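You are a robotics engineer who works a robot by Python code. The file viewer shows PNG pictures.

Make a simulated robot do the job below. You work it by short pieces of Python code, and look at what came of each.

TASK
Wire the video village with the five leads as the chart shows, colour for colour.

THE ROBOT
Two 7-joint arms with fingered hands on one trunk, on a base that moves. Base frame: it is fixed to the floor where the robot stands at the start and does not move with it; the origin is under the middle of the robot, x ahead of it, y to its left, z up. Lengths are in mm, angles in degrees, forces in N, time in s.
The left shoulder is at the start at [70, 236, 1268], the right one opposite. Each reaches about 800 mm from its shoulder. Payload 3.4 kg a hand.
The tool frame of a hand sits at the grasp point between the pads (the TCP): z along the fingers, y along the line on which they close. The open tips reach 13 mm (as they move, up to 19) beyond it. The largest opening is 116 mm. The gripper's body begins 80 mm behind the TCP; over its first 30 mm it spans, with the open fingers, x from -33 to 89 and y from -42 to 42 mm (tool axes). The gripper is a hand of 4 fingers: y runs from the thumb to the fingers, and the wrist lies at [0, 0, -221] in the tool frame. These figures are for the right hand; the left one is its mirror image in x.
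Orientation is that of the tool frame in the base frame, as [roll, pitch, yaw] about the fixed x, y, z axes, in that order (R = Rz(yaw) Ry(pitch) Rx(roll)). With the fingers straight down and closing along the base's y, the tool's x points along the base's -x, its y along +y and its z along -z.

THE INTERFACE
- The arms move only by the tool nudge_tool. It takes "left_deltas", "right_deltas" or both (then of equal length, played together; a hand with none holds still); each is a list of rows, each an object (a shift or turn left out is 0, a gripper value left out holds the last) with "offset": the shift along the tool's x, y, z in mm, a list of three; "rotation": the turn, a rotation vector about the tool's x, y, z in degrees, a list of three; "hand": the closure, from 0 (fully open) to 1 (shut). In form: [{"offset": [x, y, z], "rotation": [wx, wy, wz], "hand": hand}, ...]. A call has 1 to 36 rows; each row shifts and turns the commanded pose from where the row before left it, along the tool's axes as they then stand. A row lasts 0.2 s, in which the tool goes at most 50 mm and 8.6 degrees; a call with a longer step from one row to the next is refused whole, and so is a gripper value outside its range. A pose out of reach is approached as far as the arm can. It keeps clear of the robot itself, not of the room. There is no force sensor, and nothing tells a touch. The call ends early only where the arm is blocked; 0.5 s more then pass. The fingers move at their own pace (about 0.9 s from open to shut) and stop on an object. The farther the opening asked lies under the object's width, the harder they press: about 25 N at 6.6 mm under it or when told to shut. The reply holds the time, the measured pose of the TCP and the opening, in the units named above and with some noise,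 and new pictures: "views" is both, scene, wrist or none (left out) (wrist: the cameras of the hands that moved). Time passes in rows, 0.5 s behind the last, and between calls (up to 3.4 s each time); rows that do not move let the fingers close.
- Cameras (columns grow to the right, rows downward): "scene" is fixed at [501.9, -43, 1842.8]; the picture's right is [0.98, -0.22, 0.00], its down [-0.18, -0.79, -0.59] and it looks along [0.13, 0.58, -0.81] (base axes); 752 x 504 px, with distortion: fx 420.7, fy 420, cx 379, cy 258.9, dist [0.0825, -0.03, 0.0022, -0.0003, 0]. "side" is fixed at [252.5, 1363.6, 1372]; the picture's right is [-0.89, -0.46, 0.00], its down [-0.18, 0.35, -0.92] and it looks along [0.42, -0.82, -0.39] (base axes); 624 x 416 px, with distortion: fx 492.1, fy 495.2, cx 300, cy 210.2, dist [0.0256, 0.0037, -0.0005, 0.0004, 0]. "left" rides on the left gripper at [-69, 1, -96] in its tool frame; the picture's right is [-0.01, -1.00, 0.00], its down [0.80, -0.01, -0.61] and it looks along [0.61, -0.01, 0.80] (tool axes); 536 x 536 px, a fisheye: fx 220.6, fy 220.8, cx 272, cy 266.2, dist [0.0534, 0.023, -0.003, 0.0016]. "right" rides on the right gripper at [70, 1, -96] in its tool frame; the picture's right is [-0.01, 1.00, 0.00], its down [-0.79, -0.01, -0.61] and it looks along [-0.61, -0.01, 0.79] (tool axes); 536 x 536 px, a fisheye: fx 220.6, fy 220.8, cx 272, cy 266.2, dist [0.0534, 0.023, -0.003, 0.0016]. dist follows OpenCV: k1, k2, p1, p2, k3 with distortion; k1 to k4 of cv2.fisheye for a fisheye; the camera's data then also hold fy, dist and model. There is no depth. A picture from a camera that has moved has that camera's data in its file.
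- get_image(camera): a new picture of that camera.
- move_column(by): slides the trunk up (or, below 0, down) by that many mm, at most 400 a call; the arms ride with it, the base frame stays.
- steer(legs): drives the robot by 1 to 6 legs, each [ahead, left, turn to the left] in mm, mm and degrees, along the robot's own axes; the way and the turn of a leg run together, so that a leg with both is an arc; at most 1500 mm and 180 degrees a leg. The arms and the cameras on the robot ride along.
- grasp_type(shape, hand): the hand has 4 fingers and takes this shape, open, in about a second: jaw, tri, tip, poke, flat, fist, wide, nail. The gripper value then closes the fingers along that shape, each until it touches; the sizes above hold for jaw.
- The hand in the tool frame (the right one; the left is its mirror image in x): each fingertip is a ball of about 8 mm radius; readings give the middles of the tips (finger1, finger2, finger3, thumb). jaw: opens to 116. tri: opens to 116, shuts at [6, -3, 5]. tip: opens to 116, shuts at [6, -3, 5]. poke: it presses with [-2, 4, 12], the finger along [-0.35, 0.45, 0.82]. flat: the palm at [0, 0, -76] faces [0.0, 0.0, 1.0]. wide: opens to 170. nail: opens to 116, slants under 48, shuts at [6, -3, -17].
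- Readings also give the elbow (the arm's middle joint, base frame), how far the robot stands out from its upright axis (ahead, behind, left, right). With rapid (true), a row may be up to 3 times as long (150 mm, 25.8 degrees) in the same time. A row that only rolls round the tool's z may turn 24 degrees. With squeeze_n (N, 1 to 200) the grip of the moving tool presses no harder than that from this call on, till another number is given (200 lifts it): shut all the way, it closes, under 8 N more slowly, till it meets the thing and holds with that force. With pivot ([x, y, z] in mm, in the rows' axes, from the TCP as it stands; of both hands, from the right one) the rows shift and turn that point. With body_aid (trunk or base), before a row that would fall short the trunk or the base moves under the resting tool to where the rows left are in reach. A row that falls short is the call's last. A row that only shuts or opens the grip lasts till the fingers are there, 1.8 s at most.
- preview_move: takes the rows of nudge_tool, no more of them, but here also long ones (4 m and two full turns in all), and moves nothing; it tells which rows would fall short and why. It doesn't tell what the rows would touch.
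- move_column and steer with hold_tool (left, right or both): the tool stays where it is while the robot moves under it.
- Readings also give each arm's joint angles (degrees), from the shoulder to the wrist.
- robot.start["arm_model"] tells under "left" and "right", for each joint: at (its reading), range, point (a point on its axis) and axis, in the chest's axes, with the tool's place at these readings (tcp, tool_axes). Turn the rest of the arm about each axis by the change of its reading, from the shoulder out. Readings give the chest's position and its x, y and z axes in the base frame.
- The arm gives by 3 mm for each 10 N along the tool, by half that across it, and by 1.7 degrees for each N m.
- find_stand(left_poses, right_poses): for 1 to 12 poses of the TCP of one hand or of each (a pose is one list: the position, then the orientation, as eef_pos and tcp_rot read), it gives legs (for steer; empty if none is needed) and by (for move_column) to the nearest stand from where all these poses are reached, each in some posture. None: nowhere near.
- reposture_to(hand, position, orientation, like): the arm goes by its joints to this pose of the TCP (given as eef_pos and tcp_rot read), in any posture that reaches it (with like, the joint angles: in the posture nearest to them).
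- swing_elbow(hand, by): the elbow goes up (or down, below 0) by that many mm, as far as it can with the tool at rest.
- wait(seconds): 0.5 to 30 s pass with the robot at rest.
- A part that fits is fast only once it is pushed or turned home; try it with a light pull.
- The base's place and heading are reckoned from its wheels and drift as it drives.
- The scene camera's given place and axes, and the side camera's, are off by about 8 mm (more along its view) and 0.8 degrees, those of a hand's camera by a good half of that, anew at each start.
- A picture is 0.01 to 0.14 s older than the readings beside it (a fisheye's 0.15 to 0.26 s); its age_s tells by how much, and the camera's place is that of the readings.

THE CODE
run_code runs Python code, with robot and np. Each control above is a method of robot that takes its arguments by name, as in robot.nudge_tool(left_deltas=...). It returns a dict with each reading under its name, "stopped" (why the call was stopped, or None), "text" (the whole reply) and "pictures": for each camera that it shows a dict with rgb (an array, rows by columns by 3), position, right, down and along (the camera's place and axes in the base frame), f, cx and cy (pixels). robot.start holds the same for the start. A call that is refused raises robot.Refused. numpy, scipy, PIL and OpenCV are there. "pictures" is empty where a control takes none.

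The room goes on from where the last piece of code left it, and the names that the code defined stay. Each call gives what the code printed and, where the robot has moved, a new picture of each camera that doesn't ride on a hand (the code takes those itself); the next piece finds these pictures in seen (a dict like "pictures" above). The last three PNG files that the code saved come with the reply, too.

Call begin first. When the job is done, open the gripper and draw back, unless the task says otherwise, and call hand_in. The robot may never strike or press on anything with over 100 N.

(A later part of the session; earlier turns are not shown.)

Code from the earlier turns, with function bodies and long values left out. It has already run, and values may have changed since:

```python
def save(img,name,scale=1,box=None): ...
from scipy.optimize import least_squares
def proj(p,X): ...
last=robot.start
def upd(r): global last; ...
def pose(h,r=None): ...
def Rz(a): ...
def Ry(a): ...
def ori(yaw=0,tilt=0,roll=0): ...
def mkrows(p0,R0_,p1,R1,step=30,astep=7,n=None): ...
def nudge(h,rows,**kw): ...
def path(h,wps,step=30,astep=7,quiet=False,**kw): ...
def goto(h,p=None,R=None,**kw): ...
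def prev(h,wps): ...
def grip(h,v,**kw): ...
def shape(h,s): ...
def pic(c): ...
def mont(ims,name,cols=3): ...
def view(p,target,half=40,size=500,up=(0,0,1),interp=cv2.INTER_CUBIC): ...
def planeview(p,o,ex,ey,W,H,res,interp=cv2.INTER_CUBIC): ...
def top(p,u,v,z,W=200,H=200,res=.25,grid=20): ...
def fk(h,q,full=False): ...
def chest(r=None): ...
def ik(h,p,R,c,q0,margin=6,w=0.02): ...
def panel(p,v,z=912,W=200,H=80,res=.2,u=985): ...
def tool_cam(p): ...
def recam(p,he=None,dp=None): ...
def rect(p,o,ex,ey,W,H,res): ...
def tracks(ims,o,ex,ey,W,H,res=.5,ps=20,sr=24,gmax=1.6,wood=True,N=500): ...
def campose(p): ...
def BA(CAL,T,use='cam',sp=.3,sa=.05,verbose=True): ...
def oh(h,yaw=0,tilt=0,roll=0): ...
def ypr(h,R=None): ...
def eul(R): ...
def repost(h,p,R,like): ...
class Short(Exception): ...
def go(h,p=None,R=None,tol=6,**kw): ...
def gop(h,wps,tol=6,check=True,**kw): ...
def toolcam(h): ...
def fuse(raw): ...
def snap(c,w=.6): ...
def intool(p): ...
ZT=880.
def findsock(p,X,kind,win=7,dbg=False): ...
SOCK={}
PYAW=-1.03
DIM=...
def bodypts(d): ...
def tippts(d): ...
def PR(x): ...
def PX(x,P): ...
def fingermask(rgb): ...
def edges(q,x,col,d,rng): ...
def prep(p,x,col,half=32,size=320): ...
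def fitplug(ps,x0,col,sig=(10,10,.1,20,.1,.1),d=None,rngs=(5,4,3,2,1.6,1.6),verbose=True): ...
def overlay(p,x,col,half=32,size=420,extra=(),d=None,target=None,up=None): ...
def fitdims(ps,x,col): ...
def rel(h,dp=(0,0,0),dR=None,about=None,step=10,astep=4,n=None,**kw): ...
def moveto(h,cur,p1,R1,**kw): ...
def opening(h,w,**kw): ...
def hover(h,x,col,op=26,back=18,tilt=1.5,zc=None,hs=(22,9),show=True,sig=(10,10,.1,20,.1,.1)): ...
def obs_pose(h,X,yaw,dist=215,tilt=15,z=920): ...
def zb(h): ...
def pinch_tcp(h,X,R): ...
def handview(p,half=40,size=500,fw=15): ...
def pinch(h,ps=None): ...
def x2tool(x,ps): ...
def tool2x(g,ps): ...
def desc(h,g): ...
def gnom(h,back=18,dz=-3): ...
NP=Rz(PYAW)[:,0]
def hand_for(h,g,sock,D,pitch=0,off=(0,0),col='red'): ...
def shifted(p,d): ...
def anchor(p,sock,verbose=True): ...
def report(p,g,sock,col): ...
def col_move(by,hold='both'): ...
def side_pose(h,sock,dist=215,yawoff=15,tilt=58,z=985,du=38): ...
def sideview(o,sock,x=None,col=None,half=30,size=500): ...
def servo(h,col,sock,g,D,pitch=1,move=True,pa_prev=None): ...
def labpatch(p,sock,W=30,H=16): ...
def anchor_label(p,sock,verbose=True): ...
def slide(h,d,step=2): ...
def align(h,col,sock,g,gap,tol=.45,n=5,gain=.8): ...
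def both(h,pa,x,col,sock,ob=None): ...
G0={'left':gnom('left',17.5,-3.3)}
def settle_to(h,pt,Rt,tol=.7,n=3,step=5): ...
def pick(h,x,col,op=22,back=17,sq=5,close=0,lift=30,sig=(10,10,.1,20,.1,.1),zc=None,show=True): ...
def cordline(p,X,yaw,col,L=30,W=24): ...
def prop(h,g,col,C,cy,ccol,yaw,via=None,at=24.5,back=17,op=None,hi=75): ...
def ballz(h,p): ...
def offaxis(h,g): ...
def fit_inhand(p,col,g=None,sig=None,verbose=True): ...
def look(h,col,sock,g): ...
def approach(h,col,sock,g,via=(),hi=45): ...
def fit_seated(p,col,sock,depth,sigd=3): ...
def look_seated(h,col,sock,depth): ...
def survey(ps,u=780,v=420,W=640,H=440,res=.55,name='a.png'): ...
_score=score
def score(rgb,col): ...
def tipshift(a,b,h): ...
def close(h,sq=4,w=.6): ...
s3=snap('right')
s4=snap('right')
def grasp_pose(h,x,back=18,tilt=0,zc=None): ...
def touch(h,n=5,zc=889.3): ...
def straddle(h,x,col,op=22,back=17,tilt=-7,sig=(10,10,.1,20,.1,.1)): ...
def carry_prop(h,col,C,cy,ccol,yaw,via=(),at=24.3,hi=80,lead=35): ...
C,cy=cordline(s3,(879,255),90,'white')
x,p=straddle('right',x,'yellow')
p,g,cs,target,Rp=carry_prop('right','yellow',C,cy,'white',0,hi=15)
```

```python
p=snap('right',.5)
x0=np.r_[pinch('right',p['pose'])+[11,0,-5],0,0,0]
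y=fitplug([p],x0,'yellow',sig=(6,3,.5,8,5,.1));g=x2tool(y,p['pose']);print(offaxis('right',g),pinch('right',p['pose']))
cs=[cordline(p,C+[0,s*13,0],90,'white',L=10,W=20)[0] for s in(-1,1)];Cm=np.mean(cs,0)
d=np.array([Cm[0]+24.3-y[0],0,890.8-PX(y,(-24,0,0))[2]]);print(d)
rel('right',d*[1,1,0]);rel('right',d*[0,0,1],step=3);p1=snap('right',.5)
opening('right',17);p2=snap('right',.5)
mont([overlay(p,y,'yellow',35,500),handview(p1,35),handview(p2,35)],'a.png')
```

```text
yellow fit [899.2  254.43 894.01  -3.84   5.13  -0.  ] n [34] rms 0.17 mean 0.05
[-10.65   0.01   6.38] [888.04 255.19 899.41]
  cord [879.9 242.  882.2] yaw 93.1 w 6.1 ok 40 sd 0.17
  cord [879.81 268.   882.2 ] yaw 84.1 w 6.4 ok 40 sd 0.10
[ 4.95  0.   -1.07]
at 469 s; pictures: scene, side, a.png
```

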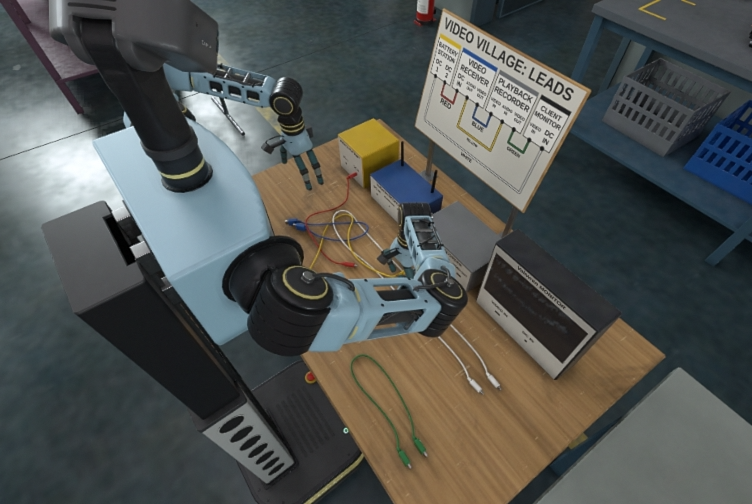

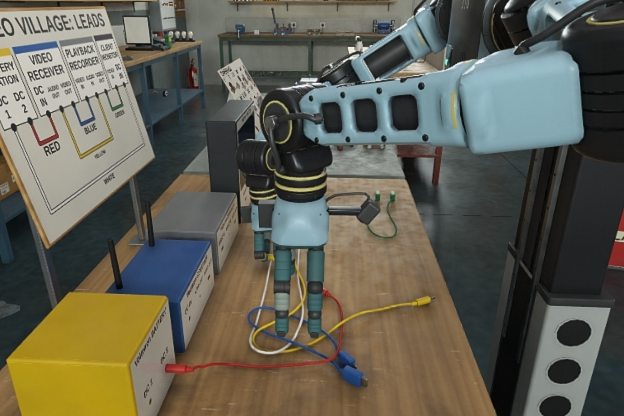

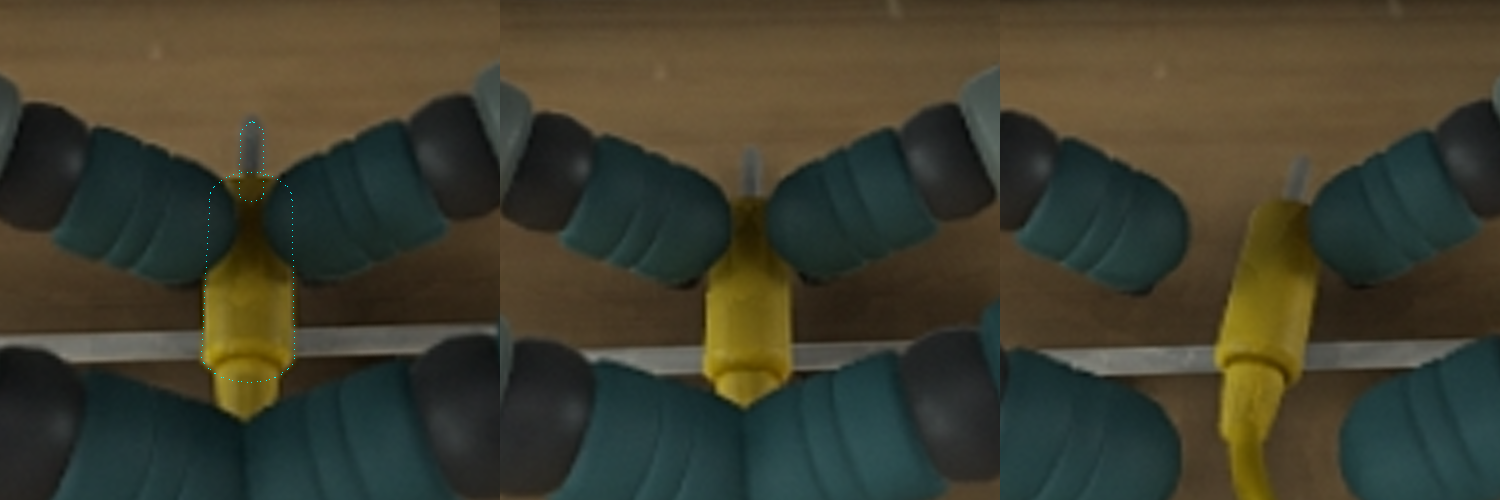

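```python
def propped(h,p,col,x0,C,cy,ccol):
    d=DIM[col];cs=[]
    for s in(-1,1):
        try: cs.append(cordline(p,C+Rz(cy)[:,0]*s*11,cy,ccol,L=8,W=18)[0])
        except Exception: pass
    Cm=np.mean(cs,0) if cs else C;n=Rz(cy-90)[:,0];y=np.array(x0,float);qq=prep(p,y,col);r0=d['h']/2
    def at(y):
        a=Rz(y[3])[:,0];return ((y[:3]-Cm)*[1,1,0])@n/(a@n)
    for rng in(5,4,3,2,1.6,1.6):
        e=edges(qq,y,col,d,rng)
        def f(y):
            s=np.clip(at(y),12,27);pit=-np.degrees(2*np.arctan(2.2/(s-1)))
            r=[.3*np.array([(y[2]-(ZT+r0-.25))/.15,(y[4]-pit)/2.5,y[5]/.1,(y[3]-x0[3])/20,(y[0]-x0[0])/10,(y[1]-x0[1])/10])]
            if e: r.append(((proj(qq,PX(y,[a[0] for a in e]))-np.array([a[2] for a in e]))*np.array([a[1] for a in e])).sum(1)/e[0][3]*np.sqrt([a[4] for a in e])-.08)
            return np.concatenate(r)
        s=least_squares(f,y,loss='soft_l1',f_scale=.3*rng/1.6);y=s.x
    print('  propped',y,'cord %.1f behind the face'%at(y),'n',len(e),'rms %.2f'%np.sqrt(np.mean(s.fun[6:]**2)),'pinch',offaxis(h,x2tool(y,p['pose'])))
    return y,at(y),Cm
y,at,Cm=propped('right',p2,'yellow',[900,250,885.8,-12,-12,0],Cm,90,'white')
mont([overlay(p2,y,'yellow',32,500,extra=[Cm])],'a.png')
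```

```text
cord [880.04 244.   882.2 ] yaw 78.2 w 5.3 ok 27 sd 0.54
  cord [880.  266.  882.2] yaw 106.4 w 5.3 ok 32 sd 0.50
  propped [901.01 248.07 888.18 -13.04  -3.87  -0.  ] cord 21.5 behind the face n 51 rms 0.25 pinch [-10.44   4.34   9.35]
at 469 s; pictures: a.png
```

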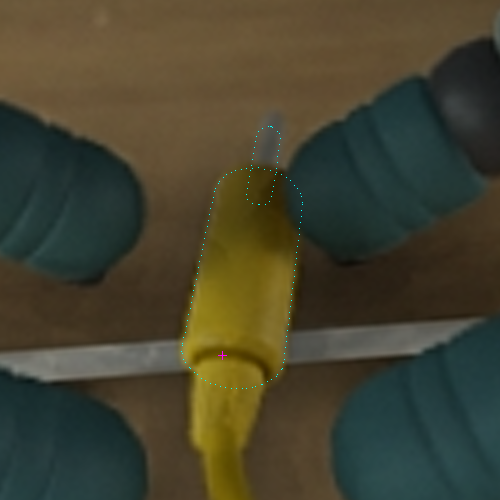

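```python
opening('right',21)
def regrip(h,y,at,col,tilt=0,ahead=7.5,yaw=None):
    back=min(at-ahead,19);X=PX(y,(-back,0,0));R=oh(h,y[3] if yaw is None else yaw,tilt)
    p=snap(h,.5);t=pinch_tcp(h,[X[0],X[1],ballz(h,p)],R);moveto(h,p['pose'],t,R,step=3)
    p=snap(h,.5);t=pinch_tcp(h,[X[0],X[1],891.3],R);moveto(h,p['pose'],t,R,step=3)
    p=touch(h);return shifted(p,np.array([0,0,889.3-ballz(h,p)]))
p=regrip('right',y,at,'yellow',yaw=-9)
y2=fitplug([p],y,'yellow',sig=(5,5,1.5,10,6,.1));print(offaxis('right',x2tool(y2,p['pose'])))
y,at,Cm=propped('right',p,'yellow',y,Cm,90,'white')
mont([overlay(p,y,'yellow',32,500,extra=[Cm]),overlay(p,y2,'yellow',32,500,extra=[Cm])],'a.png')
```

```text
touch [890.8 891.1 890.8 890.1 889.8]
yellow fit [901.25 247.62 889.37 -14.34   2.1   -0.  ] n [52] rms 0.16 mean 0.01
[-14.45  -0.95   0.46]
  cord [879.52 244.   882.2 ] yaw 93.3 w 5.6 ok 25 sd 0.33
  cord [881.66 266.   882.2 ] yaw 92.9 w 7.3 ok 27 sd 0.45
  propped [902.74 247.33 888.52 -14.21   4.14   0.  ] cord 22.9 behind the face n 51 rms 0.22 pinch [-15.88  -1.     1.93]
at 478 s; pictures: scene, side, a.png
```

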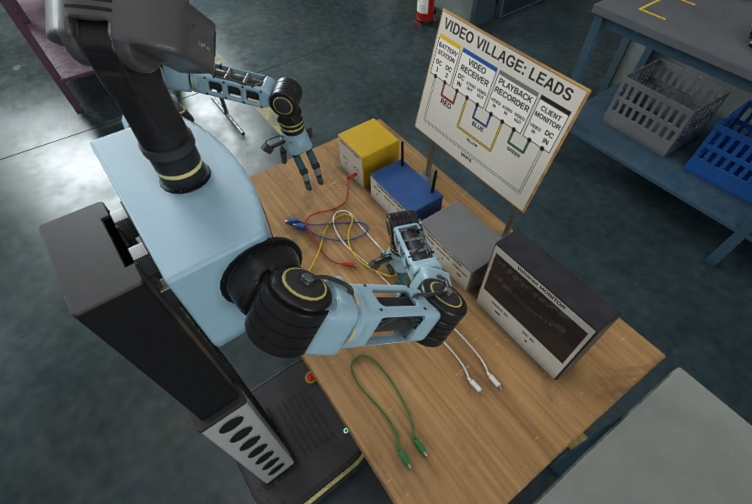

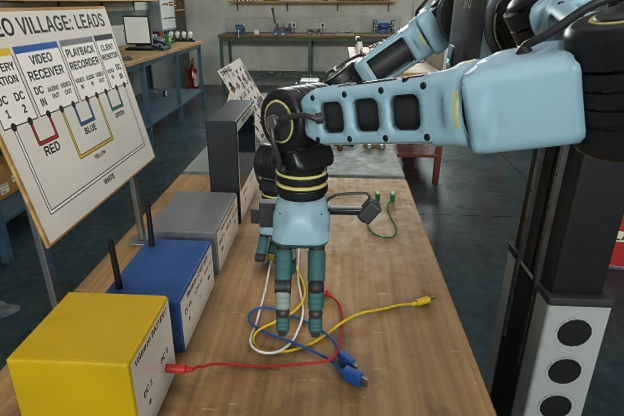

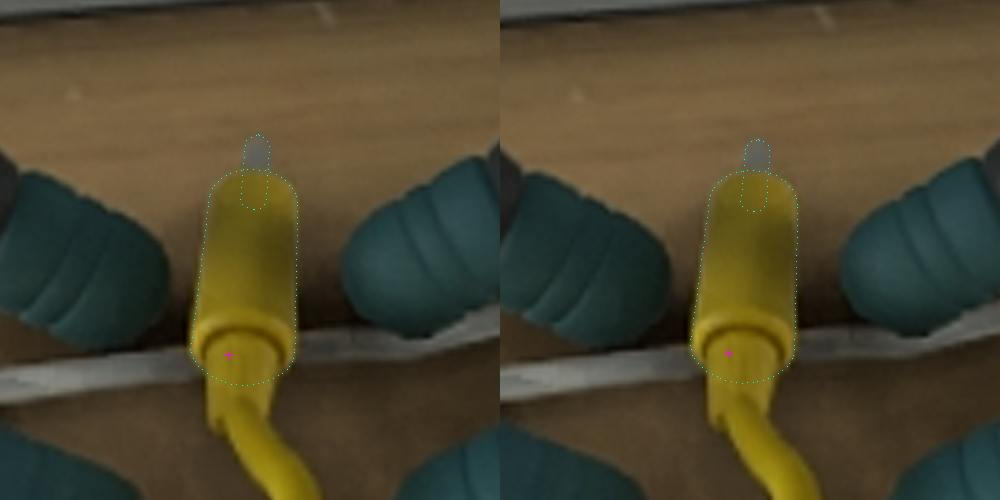

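```python
y3=fitplug([p],np.r_[y2[0]-1.2,y2[1],890.5,y2[3],2,0],'yellow',sig=(5,5,.1,10,6,.1));g=x2tool(y3,p['pose']);G0['right']=(g[0]*[1,0,1],g[1]);print(offaxis('right',g))
rel('right',(0,0,1.5));opening('right',4,squeeze_n=6);upd(robot.wait(seconds=.6))
rel('right',(0,0,24),step=8);p=snap('right',.5);g=fit_inhand(p,'yellow');print(last['right_fingertips'])
G0['right']=g
def approach(h,col,sock,g,via=(),hi=45):
    D=DIM[col]['tip'];pt,Rt=hand_for(h,g,sock,D+32,0,col=col)
    gop(h,list(via)+([(pt+[-25,0,hi],Rt)] if hi else [])+[(pt,Rt)],step=25,astep=6,quiet=True)
    g,pa,x,e=look(h,col,sock,g)
    moveto(h,pa['pose'],*hand_for(h,g,sock,D+19,0,col=col),step=5)
    return look(h,col,sock,g)
g,pa,x,e=approach('right','yellow','pau',g,hi=0)
both('right',pa,x,'yellow','pau')
```

```text
yellow fit [899.71 247.96 890.45 -14.29   0.66   0.  ] n [52] rms 0.19 mean 0.11
[-12.89  -0.88  -1.  ]
  in hand: pinch at [-9.95  1.08 -0.9 ] yaw -10.8 pitch -6.3 roll 0.5 n 21 rms 0.38
[[18.8, 9.5, -18.4], [-19.6, 10.5, -15.7], [-19.1, -13.6, -16.4], [19.2, -8.6, -16.6]]
  in hand: pinch at [-10.15   0.28  -0.94] yaw -8.1 pitch -5.8 roll 0.5 n 33 rms 0.16
  tip rel. socket (in,left,up) [-32.35   1.17  -0.61] plug yaw 2.5 pitch 0.3 roll 0.0
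  in hand: pinch at [-10.55   0.46  -0.97] yaw -6.5 pitch -6.4 roll 0.5 n 35 rms 0.18
  tip rel. socket (in,left,up) [-17.21   1.42  -1.42] plug yaw 1.9 pitch -0.6 roll 0.4
at 487 s; pictures: scene, side, a.png
```

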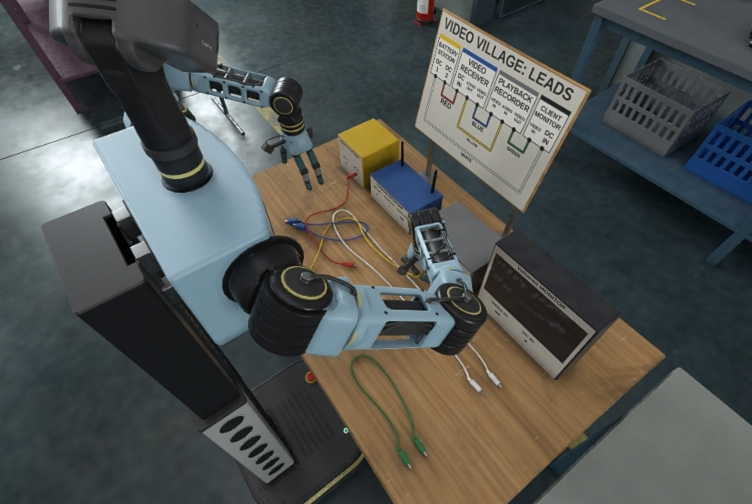

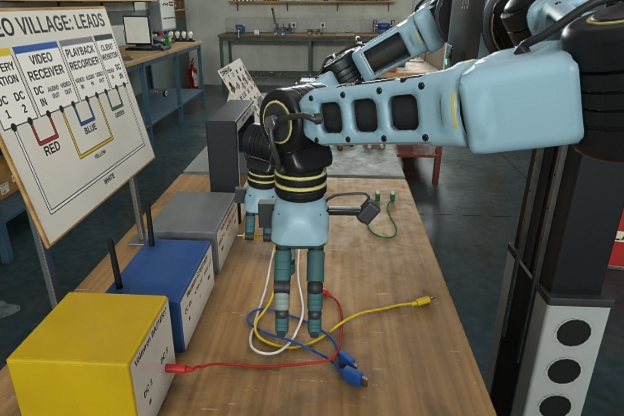

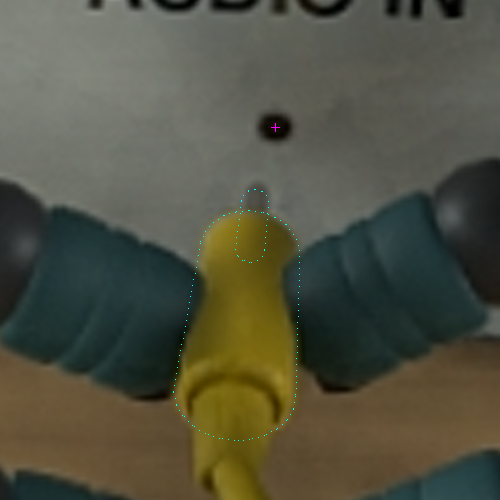

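```python
opening('left',25)
poL,RoL=side_pose('left','pau');pmL,RmL=side_pose('left','pau',dist=300,du=90,z=1030)
gop('left',[(pmL,RmL),(poL,RoL)],step=35)
g,pa,x,e=look('right','yellow','pau',g)
both('right',pa,x,'yellow','pau','left')
```

```text
left at [890.08 330.27 928.3 ] err [-1.8  -0.45 -1.77] ang 0.3 open 25.7 J [  68.   42. -118.   91.   14.   14. -135.] elb [ 711.  697. 1255.]
  in hand: pinch at [-10.94   0.11  -0.96] yaw -4.9 pitch -5.7 roll 0.5 n 31 rms 0.13
  tip rel. socket (in,left,up) [-16.77   1.86  -1.19] plug yaw 3.4 pitch -0.0 roll 0.3
at 497 s; pictures: scene, side, a.png
```

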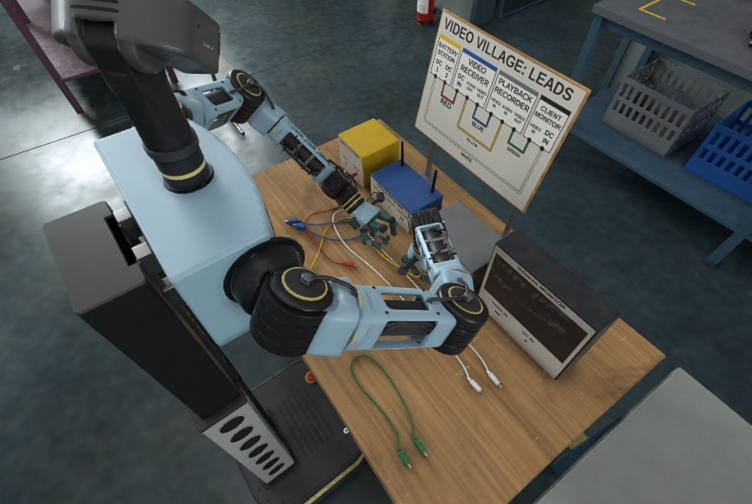

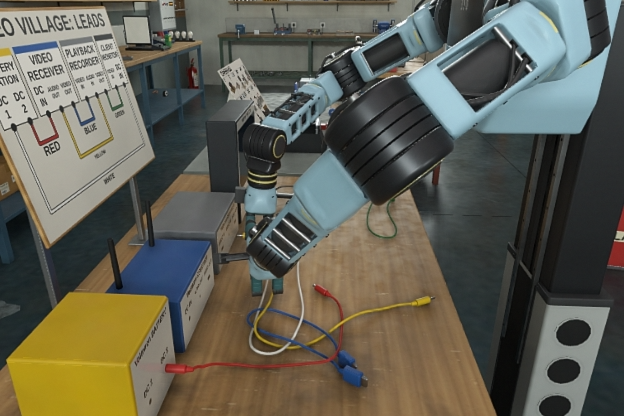

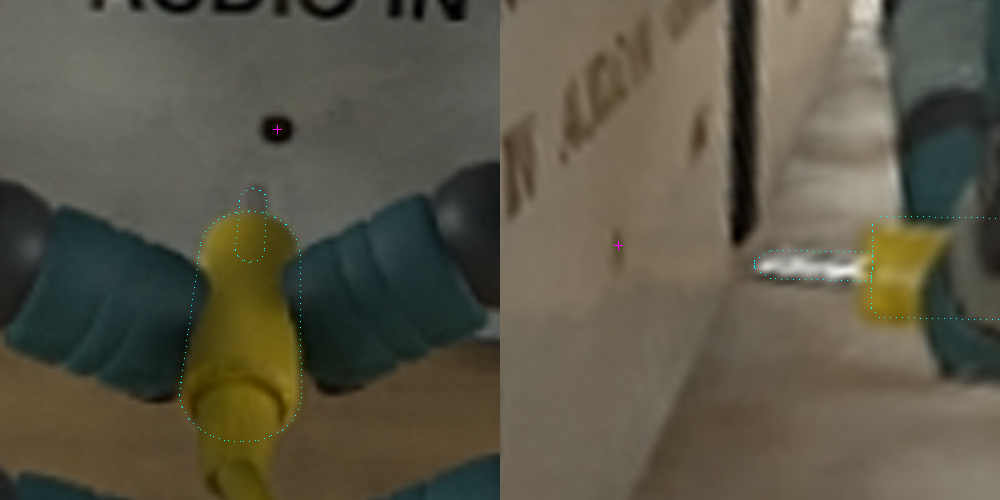

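```python
def creep_in(h,col,sock,g,e,until=1.5,off=(0,0),maxn=12):
    """forward-only steps with side corrections; slows down while misaligned near the panel"""
    for i in range(maxn):
        er=e[1:]-off;bad=np.abs(er).max()
        if e[0]>until: break
        if e[0]<-9: st=min(-e[0]-7,6)
        elif e[0]<-4.5: st=2.5
        elif e[0]<.5: st=2.5 if bad<.8 else (.8 if e[0]<-2 else 0)
        else: st=2
        slide(h,(st,*np.clip(-er*.7,-2,2)),step=2.5)
        g,pa,x,e=look(h,col,sock,g)
    return g,pa,x,e
fit_inhand.__defaults__=(None,None,False)
def report(p,g,sock,col):
    h=p['name'];x=tool2x(g,p['pose']);tip=PX(x,(DIM[col]['tip'],0,0));e=Rz(PYAW).T@(tip-SOCK[sock])
    print('  tip',e.round(1),'ypr %.1f %.1f %.1f'%(x[3]-PYAW,x[4],x[5]),'pinch',offaxis(h,g).round(1));return x,e
moveto('right',pa['pose'],*hand_for('right',g,'pau',14+13,0,col='yellow'),step=4)
opening('right',3.5,squeeze_n=12)
g,pa,x,e=look('right','yellow','pau',g)
g,pa,x,e=creep_in('right','yellow','pau',g,e,until=-3.5,off=(0,-.3))
both('right',pa,x,'yellow','pau','left')
```

```text
tip [-14.8  -0.2   0.5] ypr 0.1 0.1 0.6 pinch [-10.8   0.2  -1. ]
  tip [-7.5  0.4  0.3] ypr -0.1 0.7 0.7 pinch [-10.8   0.1  -0.9]
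  tip [-5.9 -0.1  0.1] ypr -0.2 0.9 0.7 pinch [-10.7   0.1  -0.9]
  tip [-4.4 -1.   0.5] ypr -0.1 1.1 0.7 pinch [-10.6   0.1  -0.9]
  tip [-2.6 -0.5 -0.5] ypr -0.1 1.0 0.7 pinch [-10.7   0.1  -0.9]
at 503 s; pictures: scene, side, a.png
```

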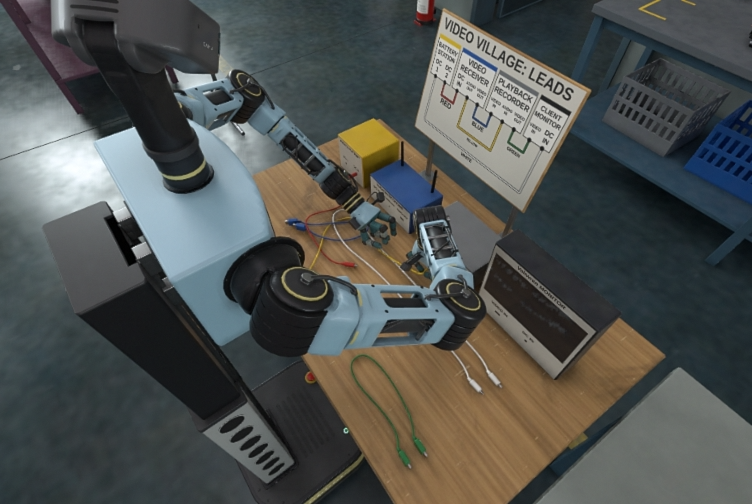

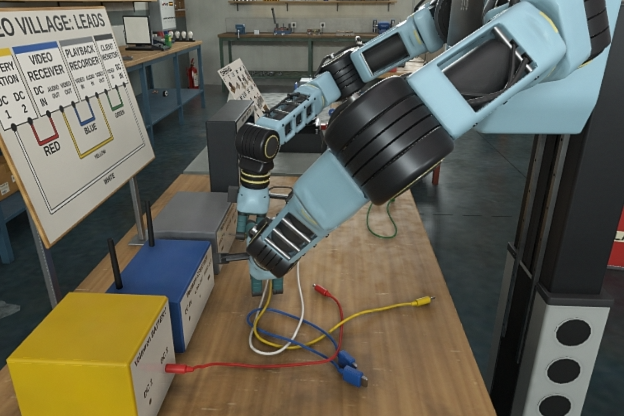

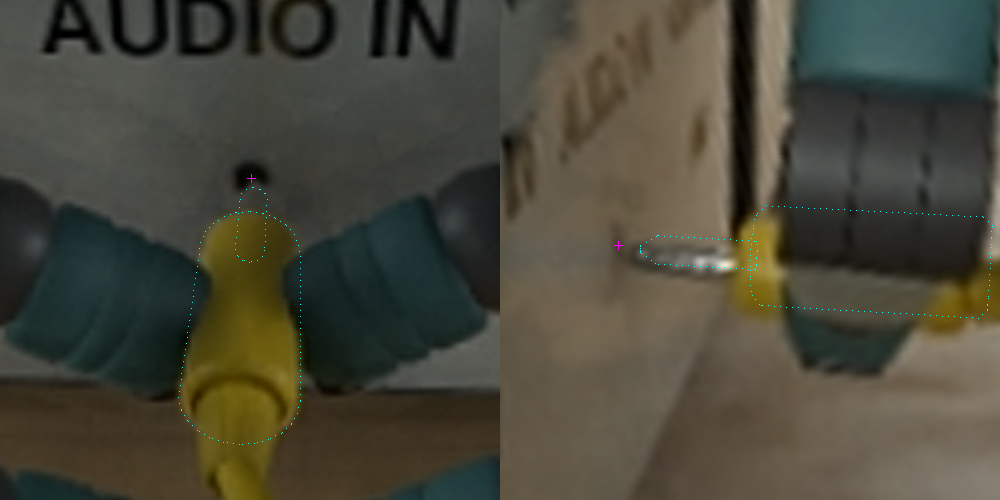

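```python
ims=[]
for i,st in enumerate([(3,.3,.4),(3,0,0),(3,0,0)]):
    slide('right',st,step=1.5)
    g,pa,x,e=look('right','yellow','pau',g)
    ims.append(sideview(snap('left',0),'pau',size=400))
    if offaxis('right',g)[0]>-8.5: break
mont(ims+[overlay(pa,x,'yellow',30,400,extra=[SOCK['pau']])],'a.png',4);print(last['right_fingertips'])
```

```text
tip [0.2 0.1 0.5] ypr -0.2 3.5 0.6 pinch [-10.9   0.1  -1. ]
  tip [1.9 0.1 0.6] ypr -0.1 2.9 0.6 pinch [-10.7   0.1  -1.1]
  tip [4.9 0.1 0.9] ypr 0.2 2.4 0.6 pinch [-10.7   0.2  -1. ]
[[19.1, 10.3, -18.3], [-19.5, 9.7, -17.1], [-18.4, -9.5, -17.0], [19.2, -9.7, -16.5]]
at 508 s; pictures: scene, side, a.png
```

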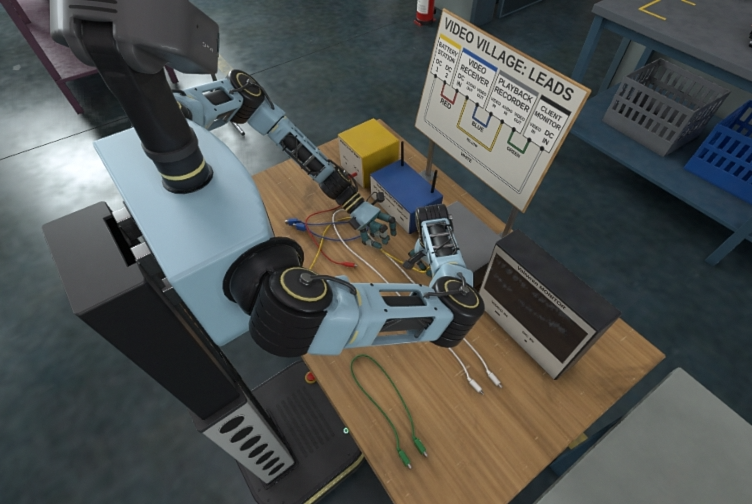

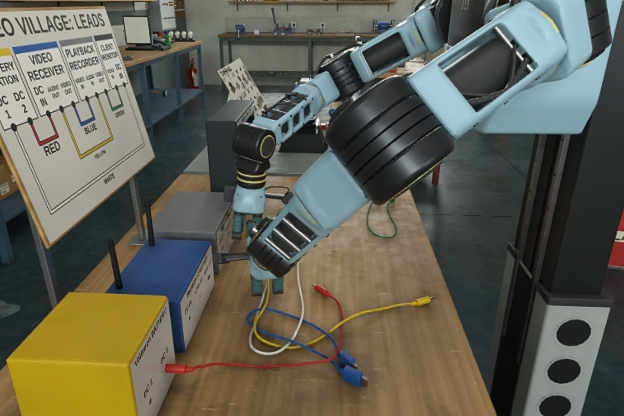

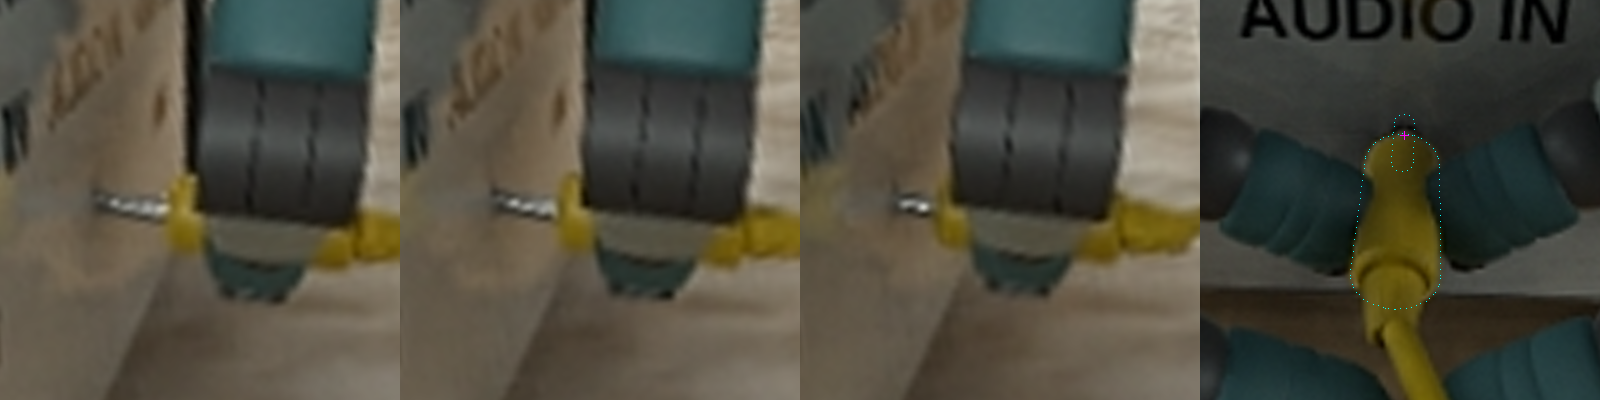

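```python
def look_seated(h,col,sock,depth,sigd=3):
    p=snap(h,.5);pa=anchor_label(p,sock,False) or p;y=fit_seated(pa,col,sock,depth,sigd)
    o=Rz(PYAW).T@(pinch(h,pa['pose'])-y[:3]);ax=Rz(PYAW).T@(pinch(h,pa['pose'])-SOCK[sock]);print('  pinch from face %.1f, from socket axis'%o[0],ax.round(1));return pa,y,o,ax
def regrasp_seated(h,col,sock,depth,back=20,op=None,dtilt=0):
    opening(h,op or DIM[col]['w']+8)
    if dtilt: rel(h,(0,0,0),Rz(PYAW)@Ry(-dtilt)@Rz(-PYAW),about=pinch(h))
    gap=DIM[col]['tip']-depth
    for i in range(4):
        pa,y,o,ax=look_seated(h,col,sock,depth,1);d=np.array([-back-gap,0,0])-ax
        if (abs(d[0])<1.3 and np.abs(d[1:]).max()<.6) or i==3: break
        slide(h,d*[1,.8,.8],step=3)
    return pa,y
def press_home(h,col,sock,depth,ob=None,n=5,st=2.5):
    ims=[];T=DIM[col]['tip']
    for i in range(n):
        slide(h,(st,0,0),step=2.5);pa,y,o,ax=look_seated(h,col,sock,depth+1.5)
        gap=(SOCK[sock]-y[:3])@NP
        if ob: ims.append(sideview(snap(ob,0),sock,size=400))
        if gap<1 or o[0]>-12: break
    mont(ims[-3:]+[overlay(pa,y,col,30,400,extra=[SOCK[sock]])],'a.png',4);return gap
slide('right',(3,0,.7),step=1.5);g,pa,x,e=look('right','yellow','pau',g)
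s0=sideview(snap('left',0),'pau',size=400)
slide('right',(-.5,0,0))
pa,y=regrasp_seated('right','yellow','pau',9.5,dtilt=4)
mont([s0,sideview(snap('left',0),'pau',y,'yellow',size=400),overlay(pa,y,'yellow',30,400,extra=[SOCK['pau']])],'a.png',4)
```

```text
tip [6.6 0.3 0.6] ypr 0.7 1.1 0.5 pinch [-10.3   0.1  -1. ]
  seated: gap 5.9 side -0.0/-0.1 yaw -0.3 pitch -0.6 n 63 rms 0.11
  pinch from face -10.2, from socket axis [-16.1   0.1  -0.6]
  seated: gap 5.0 side -0.1/0.1 yaw -0.0 pitch 0.7 n 62 rms 0.12
  pinch from face -20.6, from socket axis [-25.5  -0.2  -0.4]
at 514 s; pictures: scene, side, a.png
```

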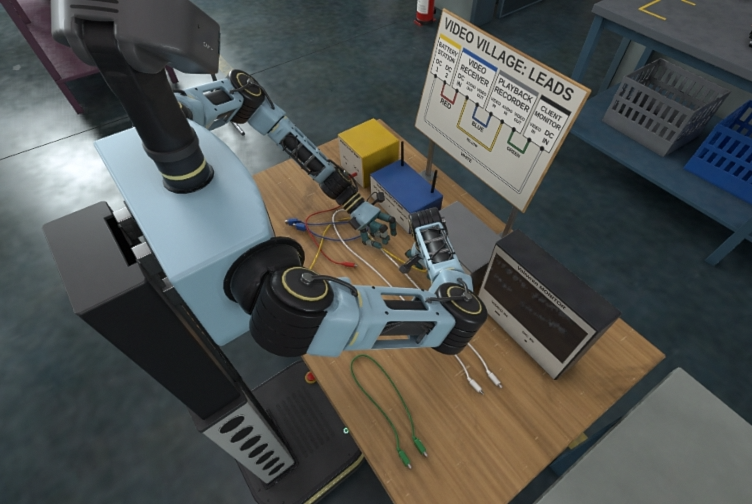

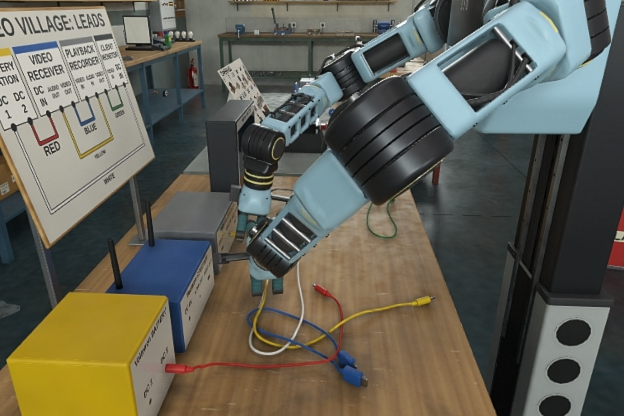

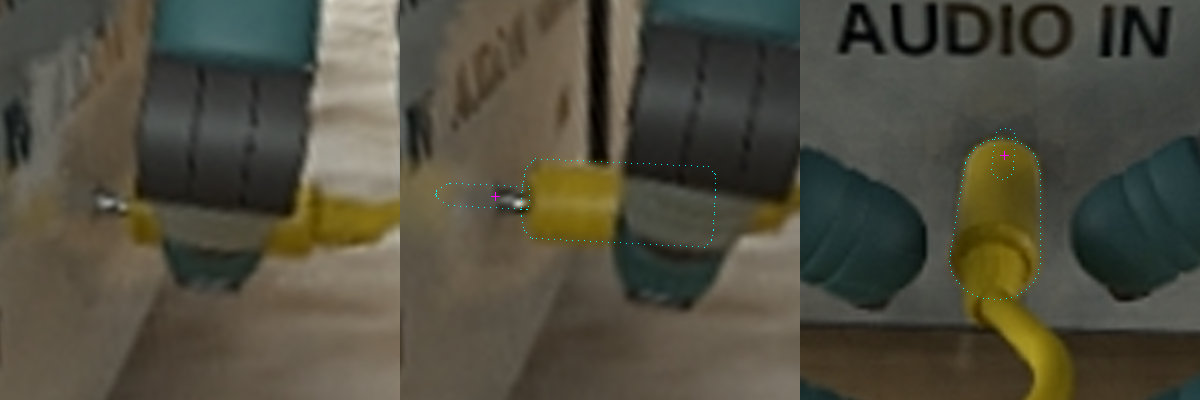

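```python
grip('right',1,squeeze_n=30);upd(robot.wait(seconds=.5))
gap=press_home('right','yellow','pau',9,'left',n=6)
```

```text
seated: gap 4.3 side 0.0/-0.1 yaw 0.2 pitch 0.4 n 28 rms 0.10
  pinch from face -20.2, from socket axis [-24.5  -0.5  -0.4]
  seated: gap 4.1 side -0.2/-0.1 yaw -0.5 pitch 1.0 n 31 rms 0.10
  pinch from face -19.6, from socket axis [-23.7   0.2  -1. ]
  seated: gap 2.8 side -0.2/-0.1 yaw -0.6 pitch -0.9 n 29 rms 0.08
  pinch from face -19.0, from socket axis [-21.8   0.3  -0.7]
  seated: gap -0.9 side -0.1/-0.1 yaw -0.7 pitch -0.0 n 28 rms 0.07
  pinch from face -19.6, from socket axis [-18.8   0.1  -0.5]
at 521 s; pictures: scene, side, a.png
```

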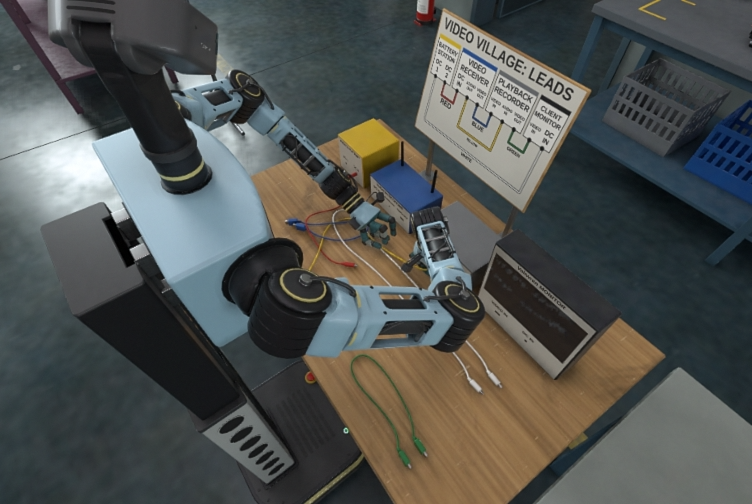

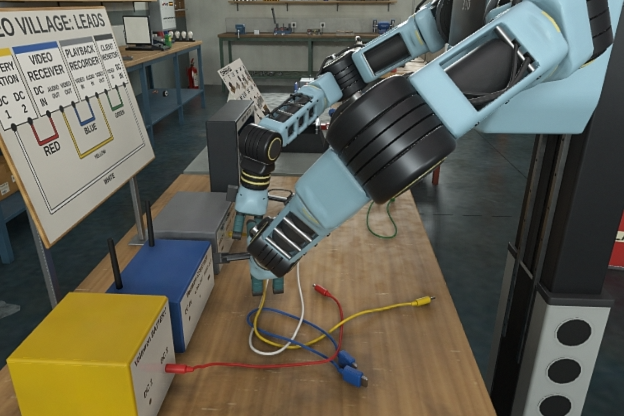

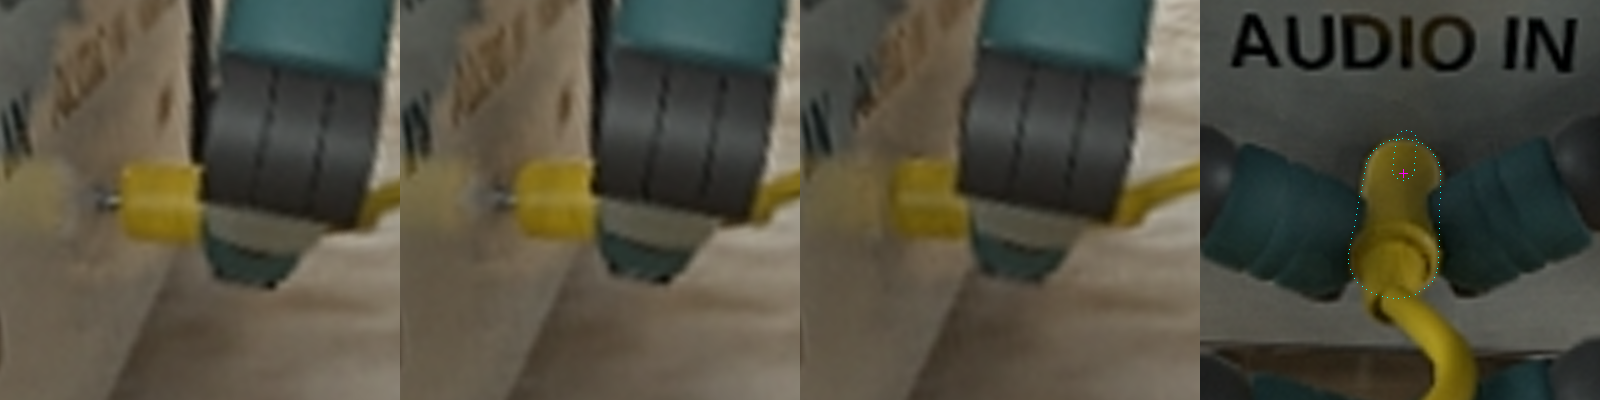

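```python
def finish(h,col,sock,ob=None,op=None,up=(-15,0,50)):
    T=DIM[col]['tip'];slide(h,(1,0,0));slide(h,(-3,0,0))
    grip(h,1,squeeze_n=2.5);upd(robot.wait(seconds=.5))
    slide(h,(-4,0,0),step=2.5);pa,y,o,ax=look_seated(h,col,sock,T)
    opening(h,op or DIM[col]['w']+20);p1=snap(h,.5);rel(h,up,step=8);p2=snap(h,.5)
    ims=[handview(p1,45,400),handview(p2,60,400)]
    if ob: ims.append(sideview(snap(ob,0),sock,size=400))
    mont(ims,'a.png',4)
finish('right','yellow','pau','left')
```

```text
seated: gap -0.0 side -0.0/-0.1 yaw -0.6 pitch 0.3 n 34 rms 0.21
  pinch from face -19.7, from socket axis [-19.7   0.3  -0.6]
at 529 s; pictures: scene, side, a.png
```

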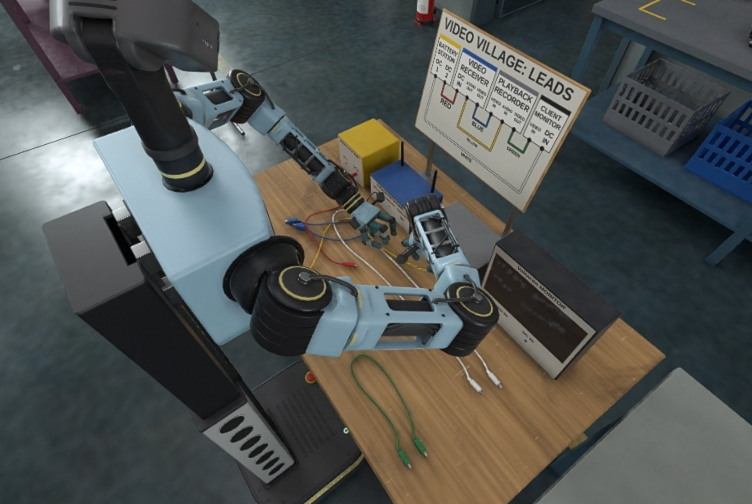

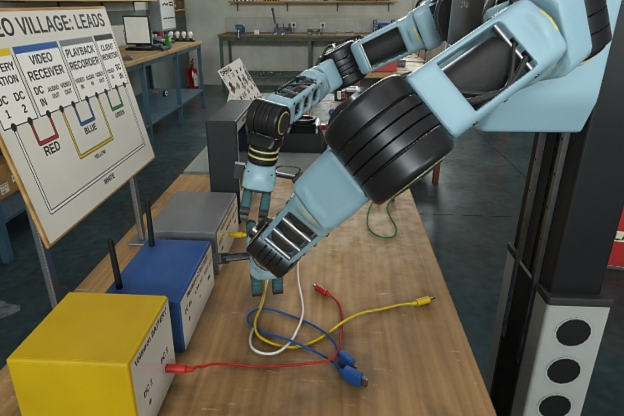

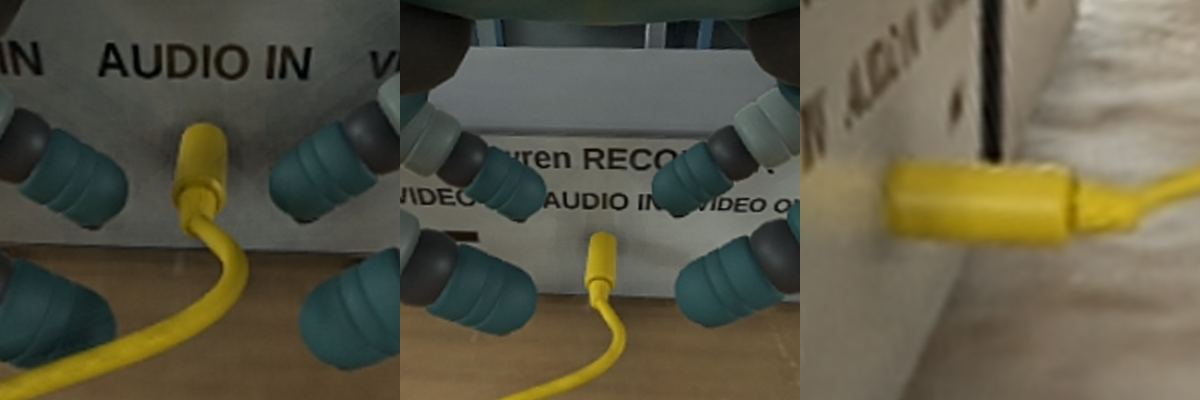

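```python
gop('right',[([850,150,1020],oh('right',0))],quiet=True)
gop('left',[(pmL,RmL),([820,560,1020],oh('left',0))],step=35)
opening('left',116);s1=snap('left')
go('left',[780,640,990],oh('left',0),quiet=True);s2=snap('left')
go('left',[880,400,1040],oh('left',0),quiet=True);s3=snap('left')
survey([s1,s2,s3],790,460,520,380,.45)
```

```text
left at [ 818.55  562.42 1022.8 ] err [-1.45  2.42  2.8 ] ang 0.3 open 25.7 J [ 53.  72. -71. 124.  72. -82. -38.] elb [ 607.  782. 1288.]
left at [ 880.3   397.56 1036.5 ] err [ 0.3  -2.44 -3.5 ] ang 0.5 open 115.0 J [ 62.  35. -75. 104.  68. -95. -24.] elb [ 730.  665. 1248.]
at 543 s; pictures: scene, side, a.png
```

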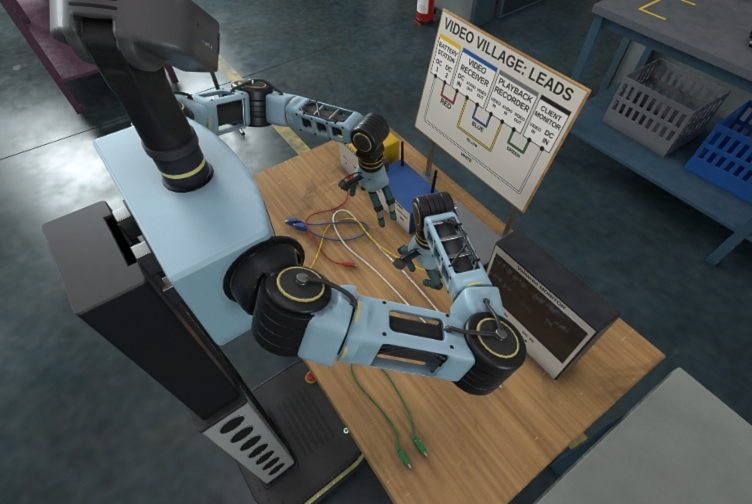

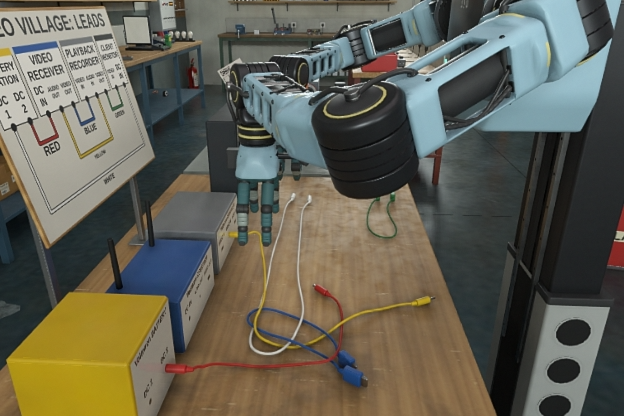

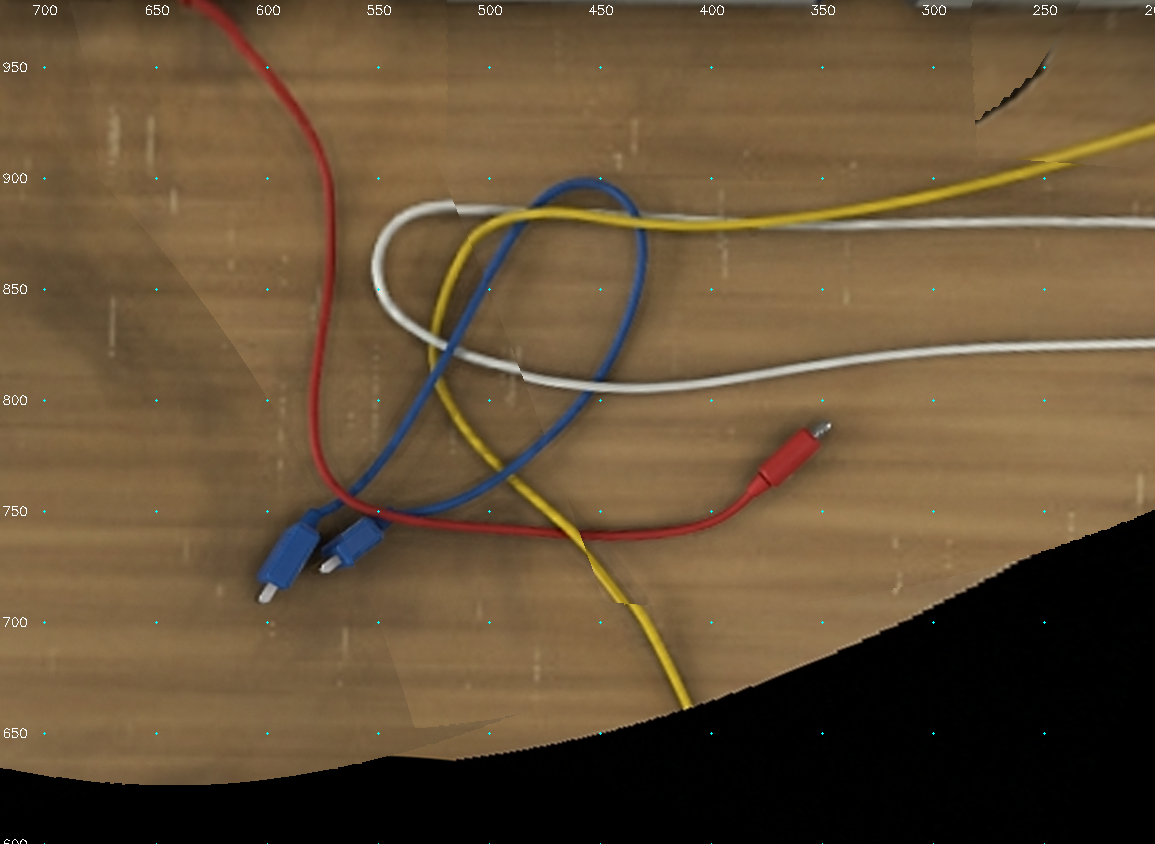

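```python
_cordline=cordline
def score(rgb,col):
    f=rgb.astype(np.float32);r,g,b=f[...,0],f[...,1],f[...,2];H,W=r.shape;cen=(slice(int(H*.35),int(H*.65)),slice(int(W*.35),int(W*.65)))
    if col=='yellow':
        m=(g-b)+1.5*np.minimum(g-.82*r,.08*r);return (m/max(np.percentile(m[cen],88),np.percentile(m,93))-.2)/.45
    return _score(rgb,col)
def cordpick(h,X,yaw,col,tilt=0,op=20,lift=15,mid=True):
    """pinch a cord; X is the middle between the pairs (mid) or the front pair"""
    if last[h+'_shape']!='jaw': shape(h,'jaw')
    opening(h,op)
    def tp(X,yaw,z):
        R=oh(h,yaw,tilt);F=np.array([X[0],X[1],z])+(Rz(yaw)[:,0]*19 if mid else 0);return pinch_tcp(h,F,R),R
    t,R=tp(X,yaw,915);gop(h,[(t+[0,0,35],R),(t,R)],quiet=True)
    p=snap(h,.5);X,yaw=cordline(p,X,yaw,col,L=40 if mid else 20,W=24)
    t,R=tp(X,yaw,891.5);moveto(h,p['pose'],t,R,step=6);p0=touch(h);rel(h,(0,0,1))
    close(h,8,.4);rel(h,(0,0,lift),step=5);p1=snap(h,.5)
    mont([handview(p0,45,400,0),handview(p1,45,400,0)],'a.png')
go('left',[720,440,1000],oh('left',15),quiet=True);s1=snap('left')
X,yw=cordline(s1,(648,408),12,'yellow',L=40,W=40)
cordpick('left',X,yw,'yellow')
```

```text
cord [648.7  404.68 882.2 ] yaw 19.6 w 4.9 ok 160 sd 0.57
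  cord [648.34 405.72 882.2 ] yaw 19.0 w 4.4 ok 160 sd 0.60
  touch [893.3 888.5 888.4]
Traceback (most recent call last):
  File "code71", line 21, in <module>
    cordpick('left',X,yw,'yellow')
    ~~~~~~~~^^^^^^^^^^^^^^^^^^^^^^
  File "code71", line 17, in cordpick
    close(h,8,.4);rel(h,(0,0,lift),step=5);p1=snap(h,.5)
    ~~~~~^^^^^^^^
  File "code57", line 3, in close
    grip(h,1,squeeze_n=sq);upd(robot.wait(seconds=w))
                               ~~~~~~~~~~^^^^^^^^^^^
Refused: 0.4 is not a number from 0.5 to 30
at 556 s; pictures: scene, side
```

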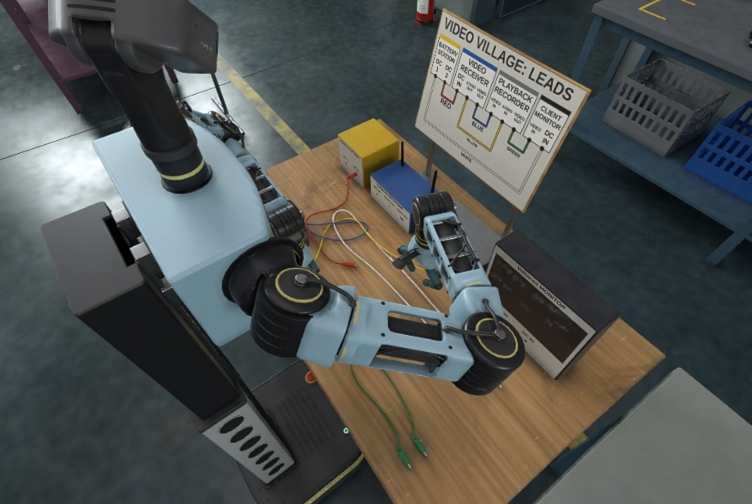

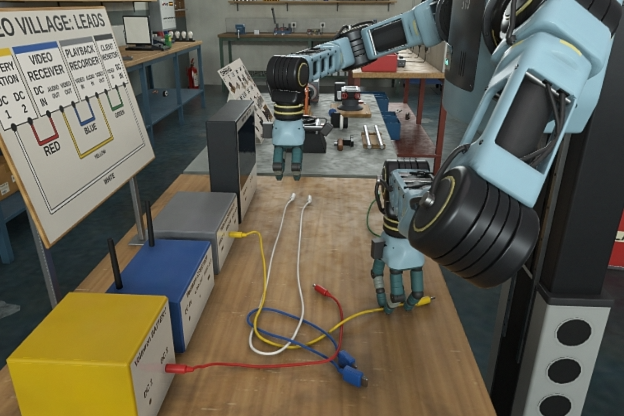

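```python
def close(h,sq=4,w=.6):
    grip(h,1,squeeze_n=sq);upd(robot.wait(seconds=max(w,.5)))
rel('left',(3,2,15),step=5);p1=snap('left',.5)
gop('left',[([675,418,965],oh('left',35)),([740,372,970],oh('left',75)),([800,368,960],oh('left',103)),([806,350,900],oh('left',105))],step=20,quiet=True)
p2=snap('left',.5);opening('left',26);rel('left',(0,0,70),step=15);opening('left',116)
go('left',[820,380,1030],oh('left',30),quiet=True);s1=snap('left')
mont([handview(p1,50,400,0),handview(p2,50,400,0)],'b.png')
survey([s1],770,400,380,240,.45)
```

```text
left at [807.91 352.54 900.  ] err [1.91 2.54 0.  ] ang 0.3 open 0.1 J [ 34.  25. -69. 101.  40. -90.  81.] elb [ 663.  623. 1142.]
at 569 s; pictures: scene, side, b.png, a.png
```

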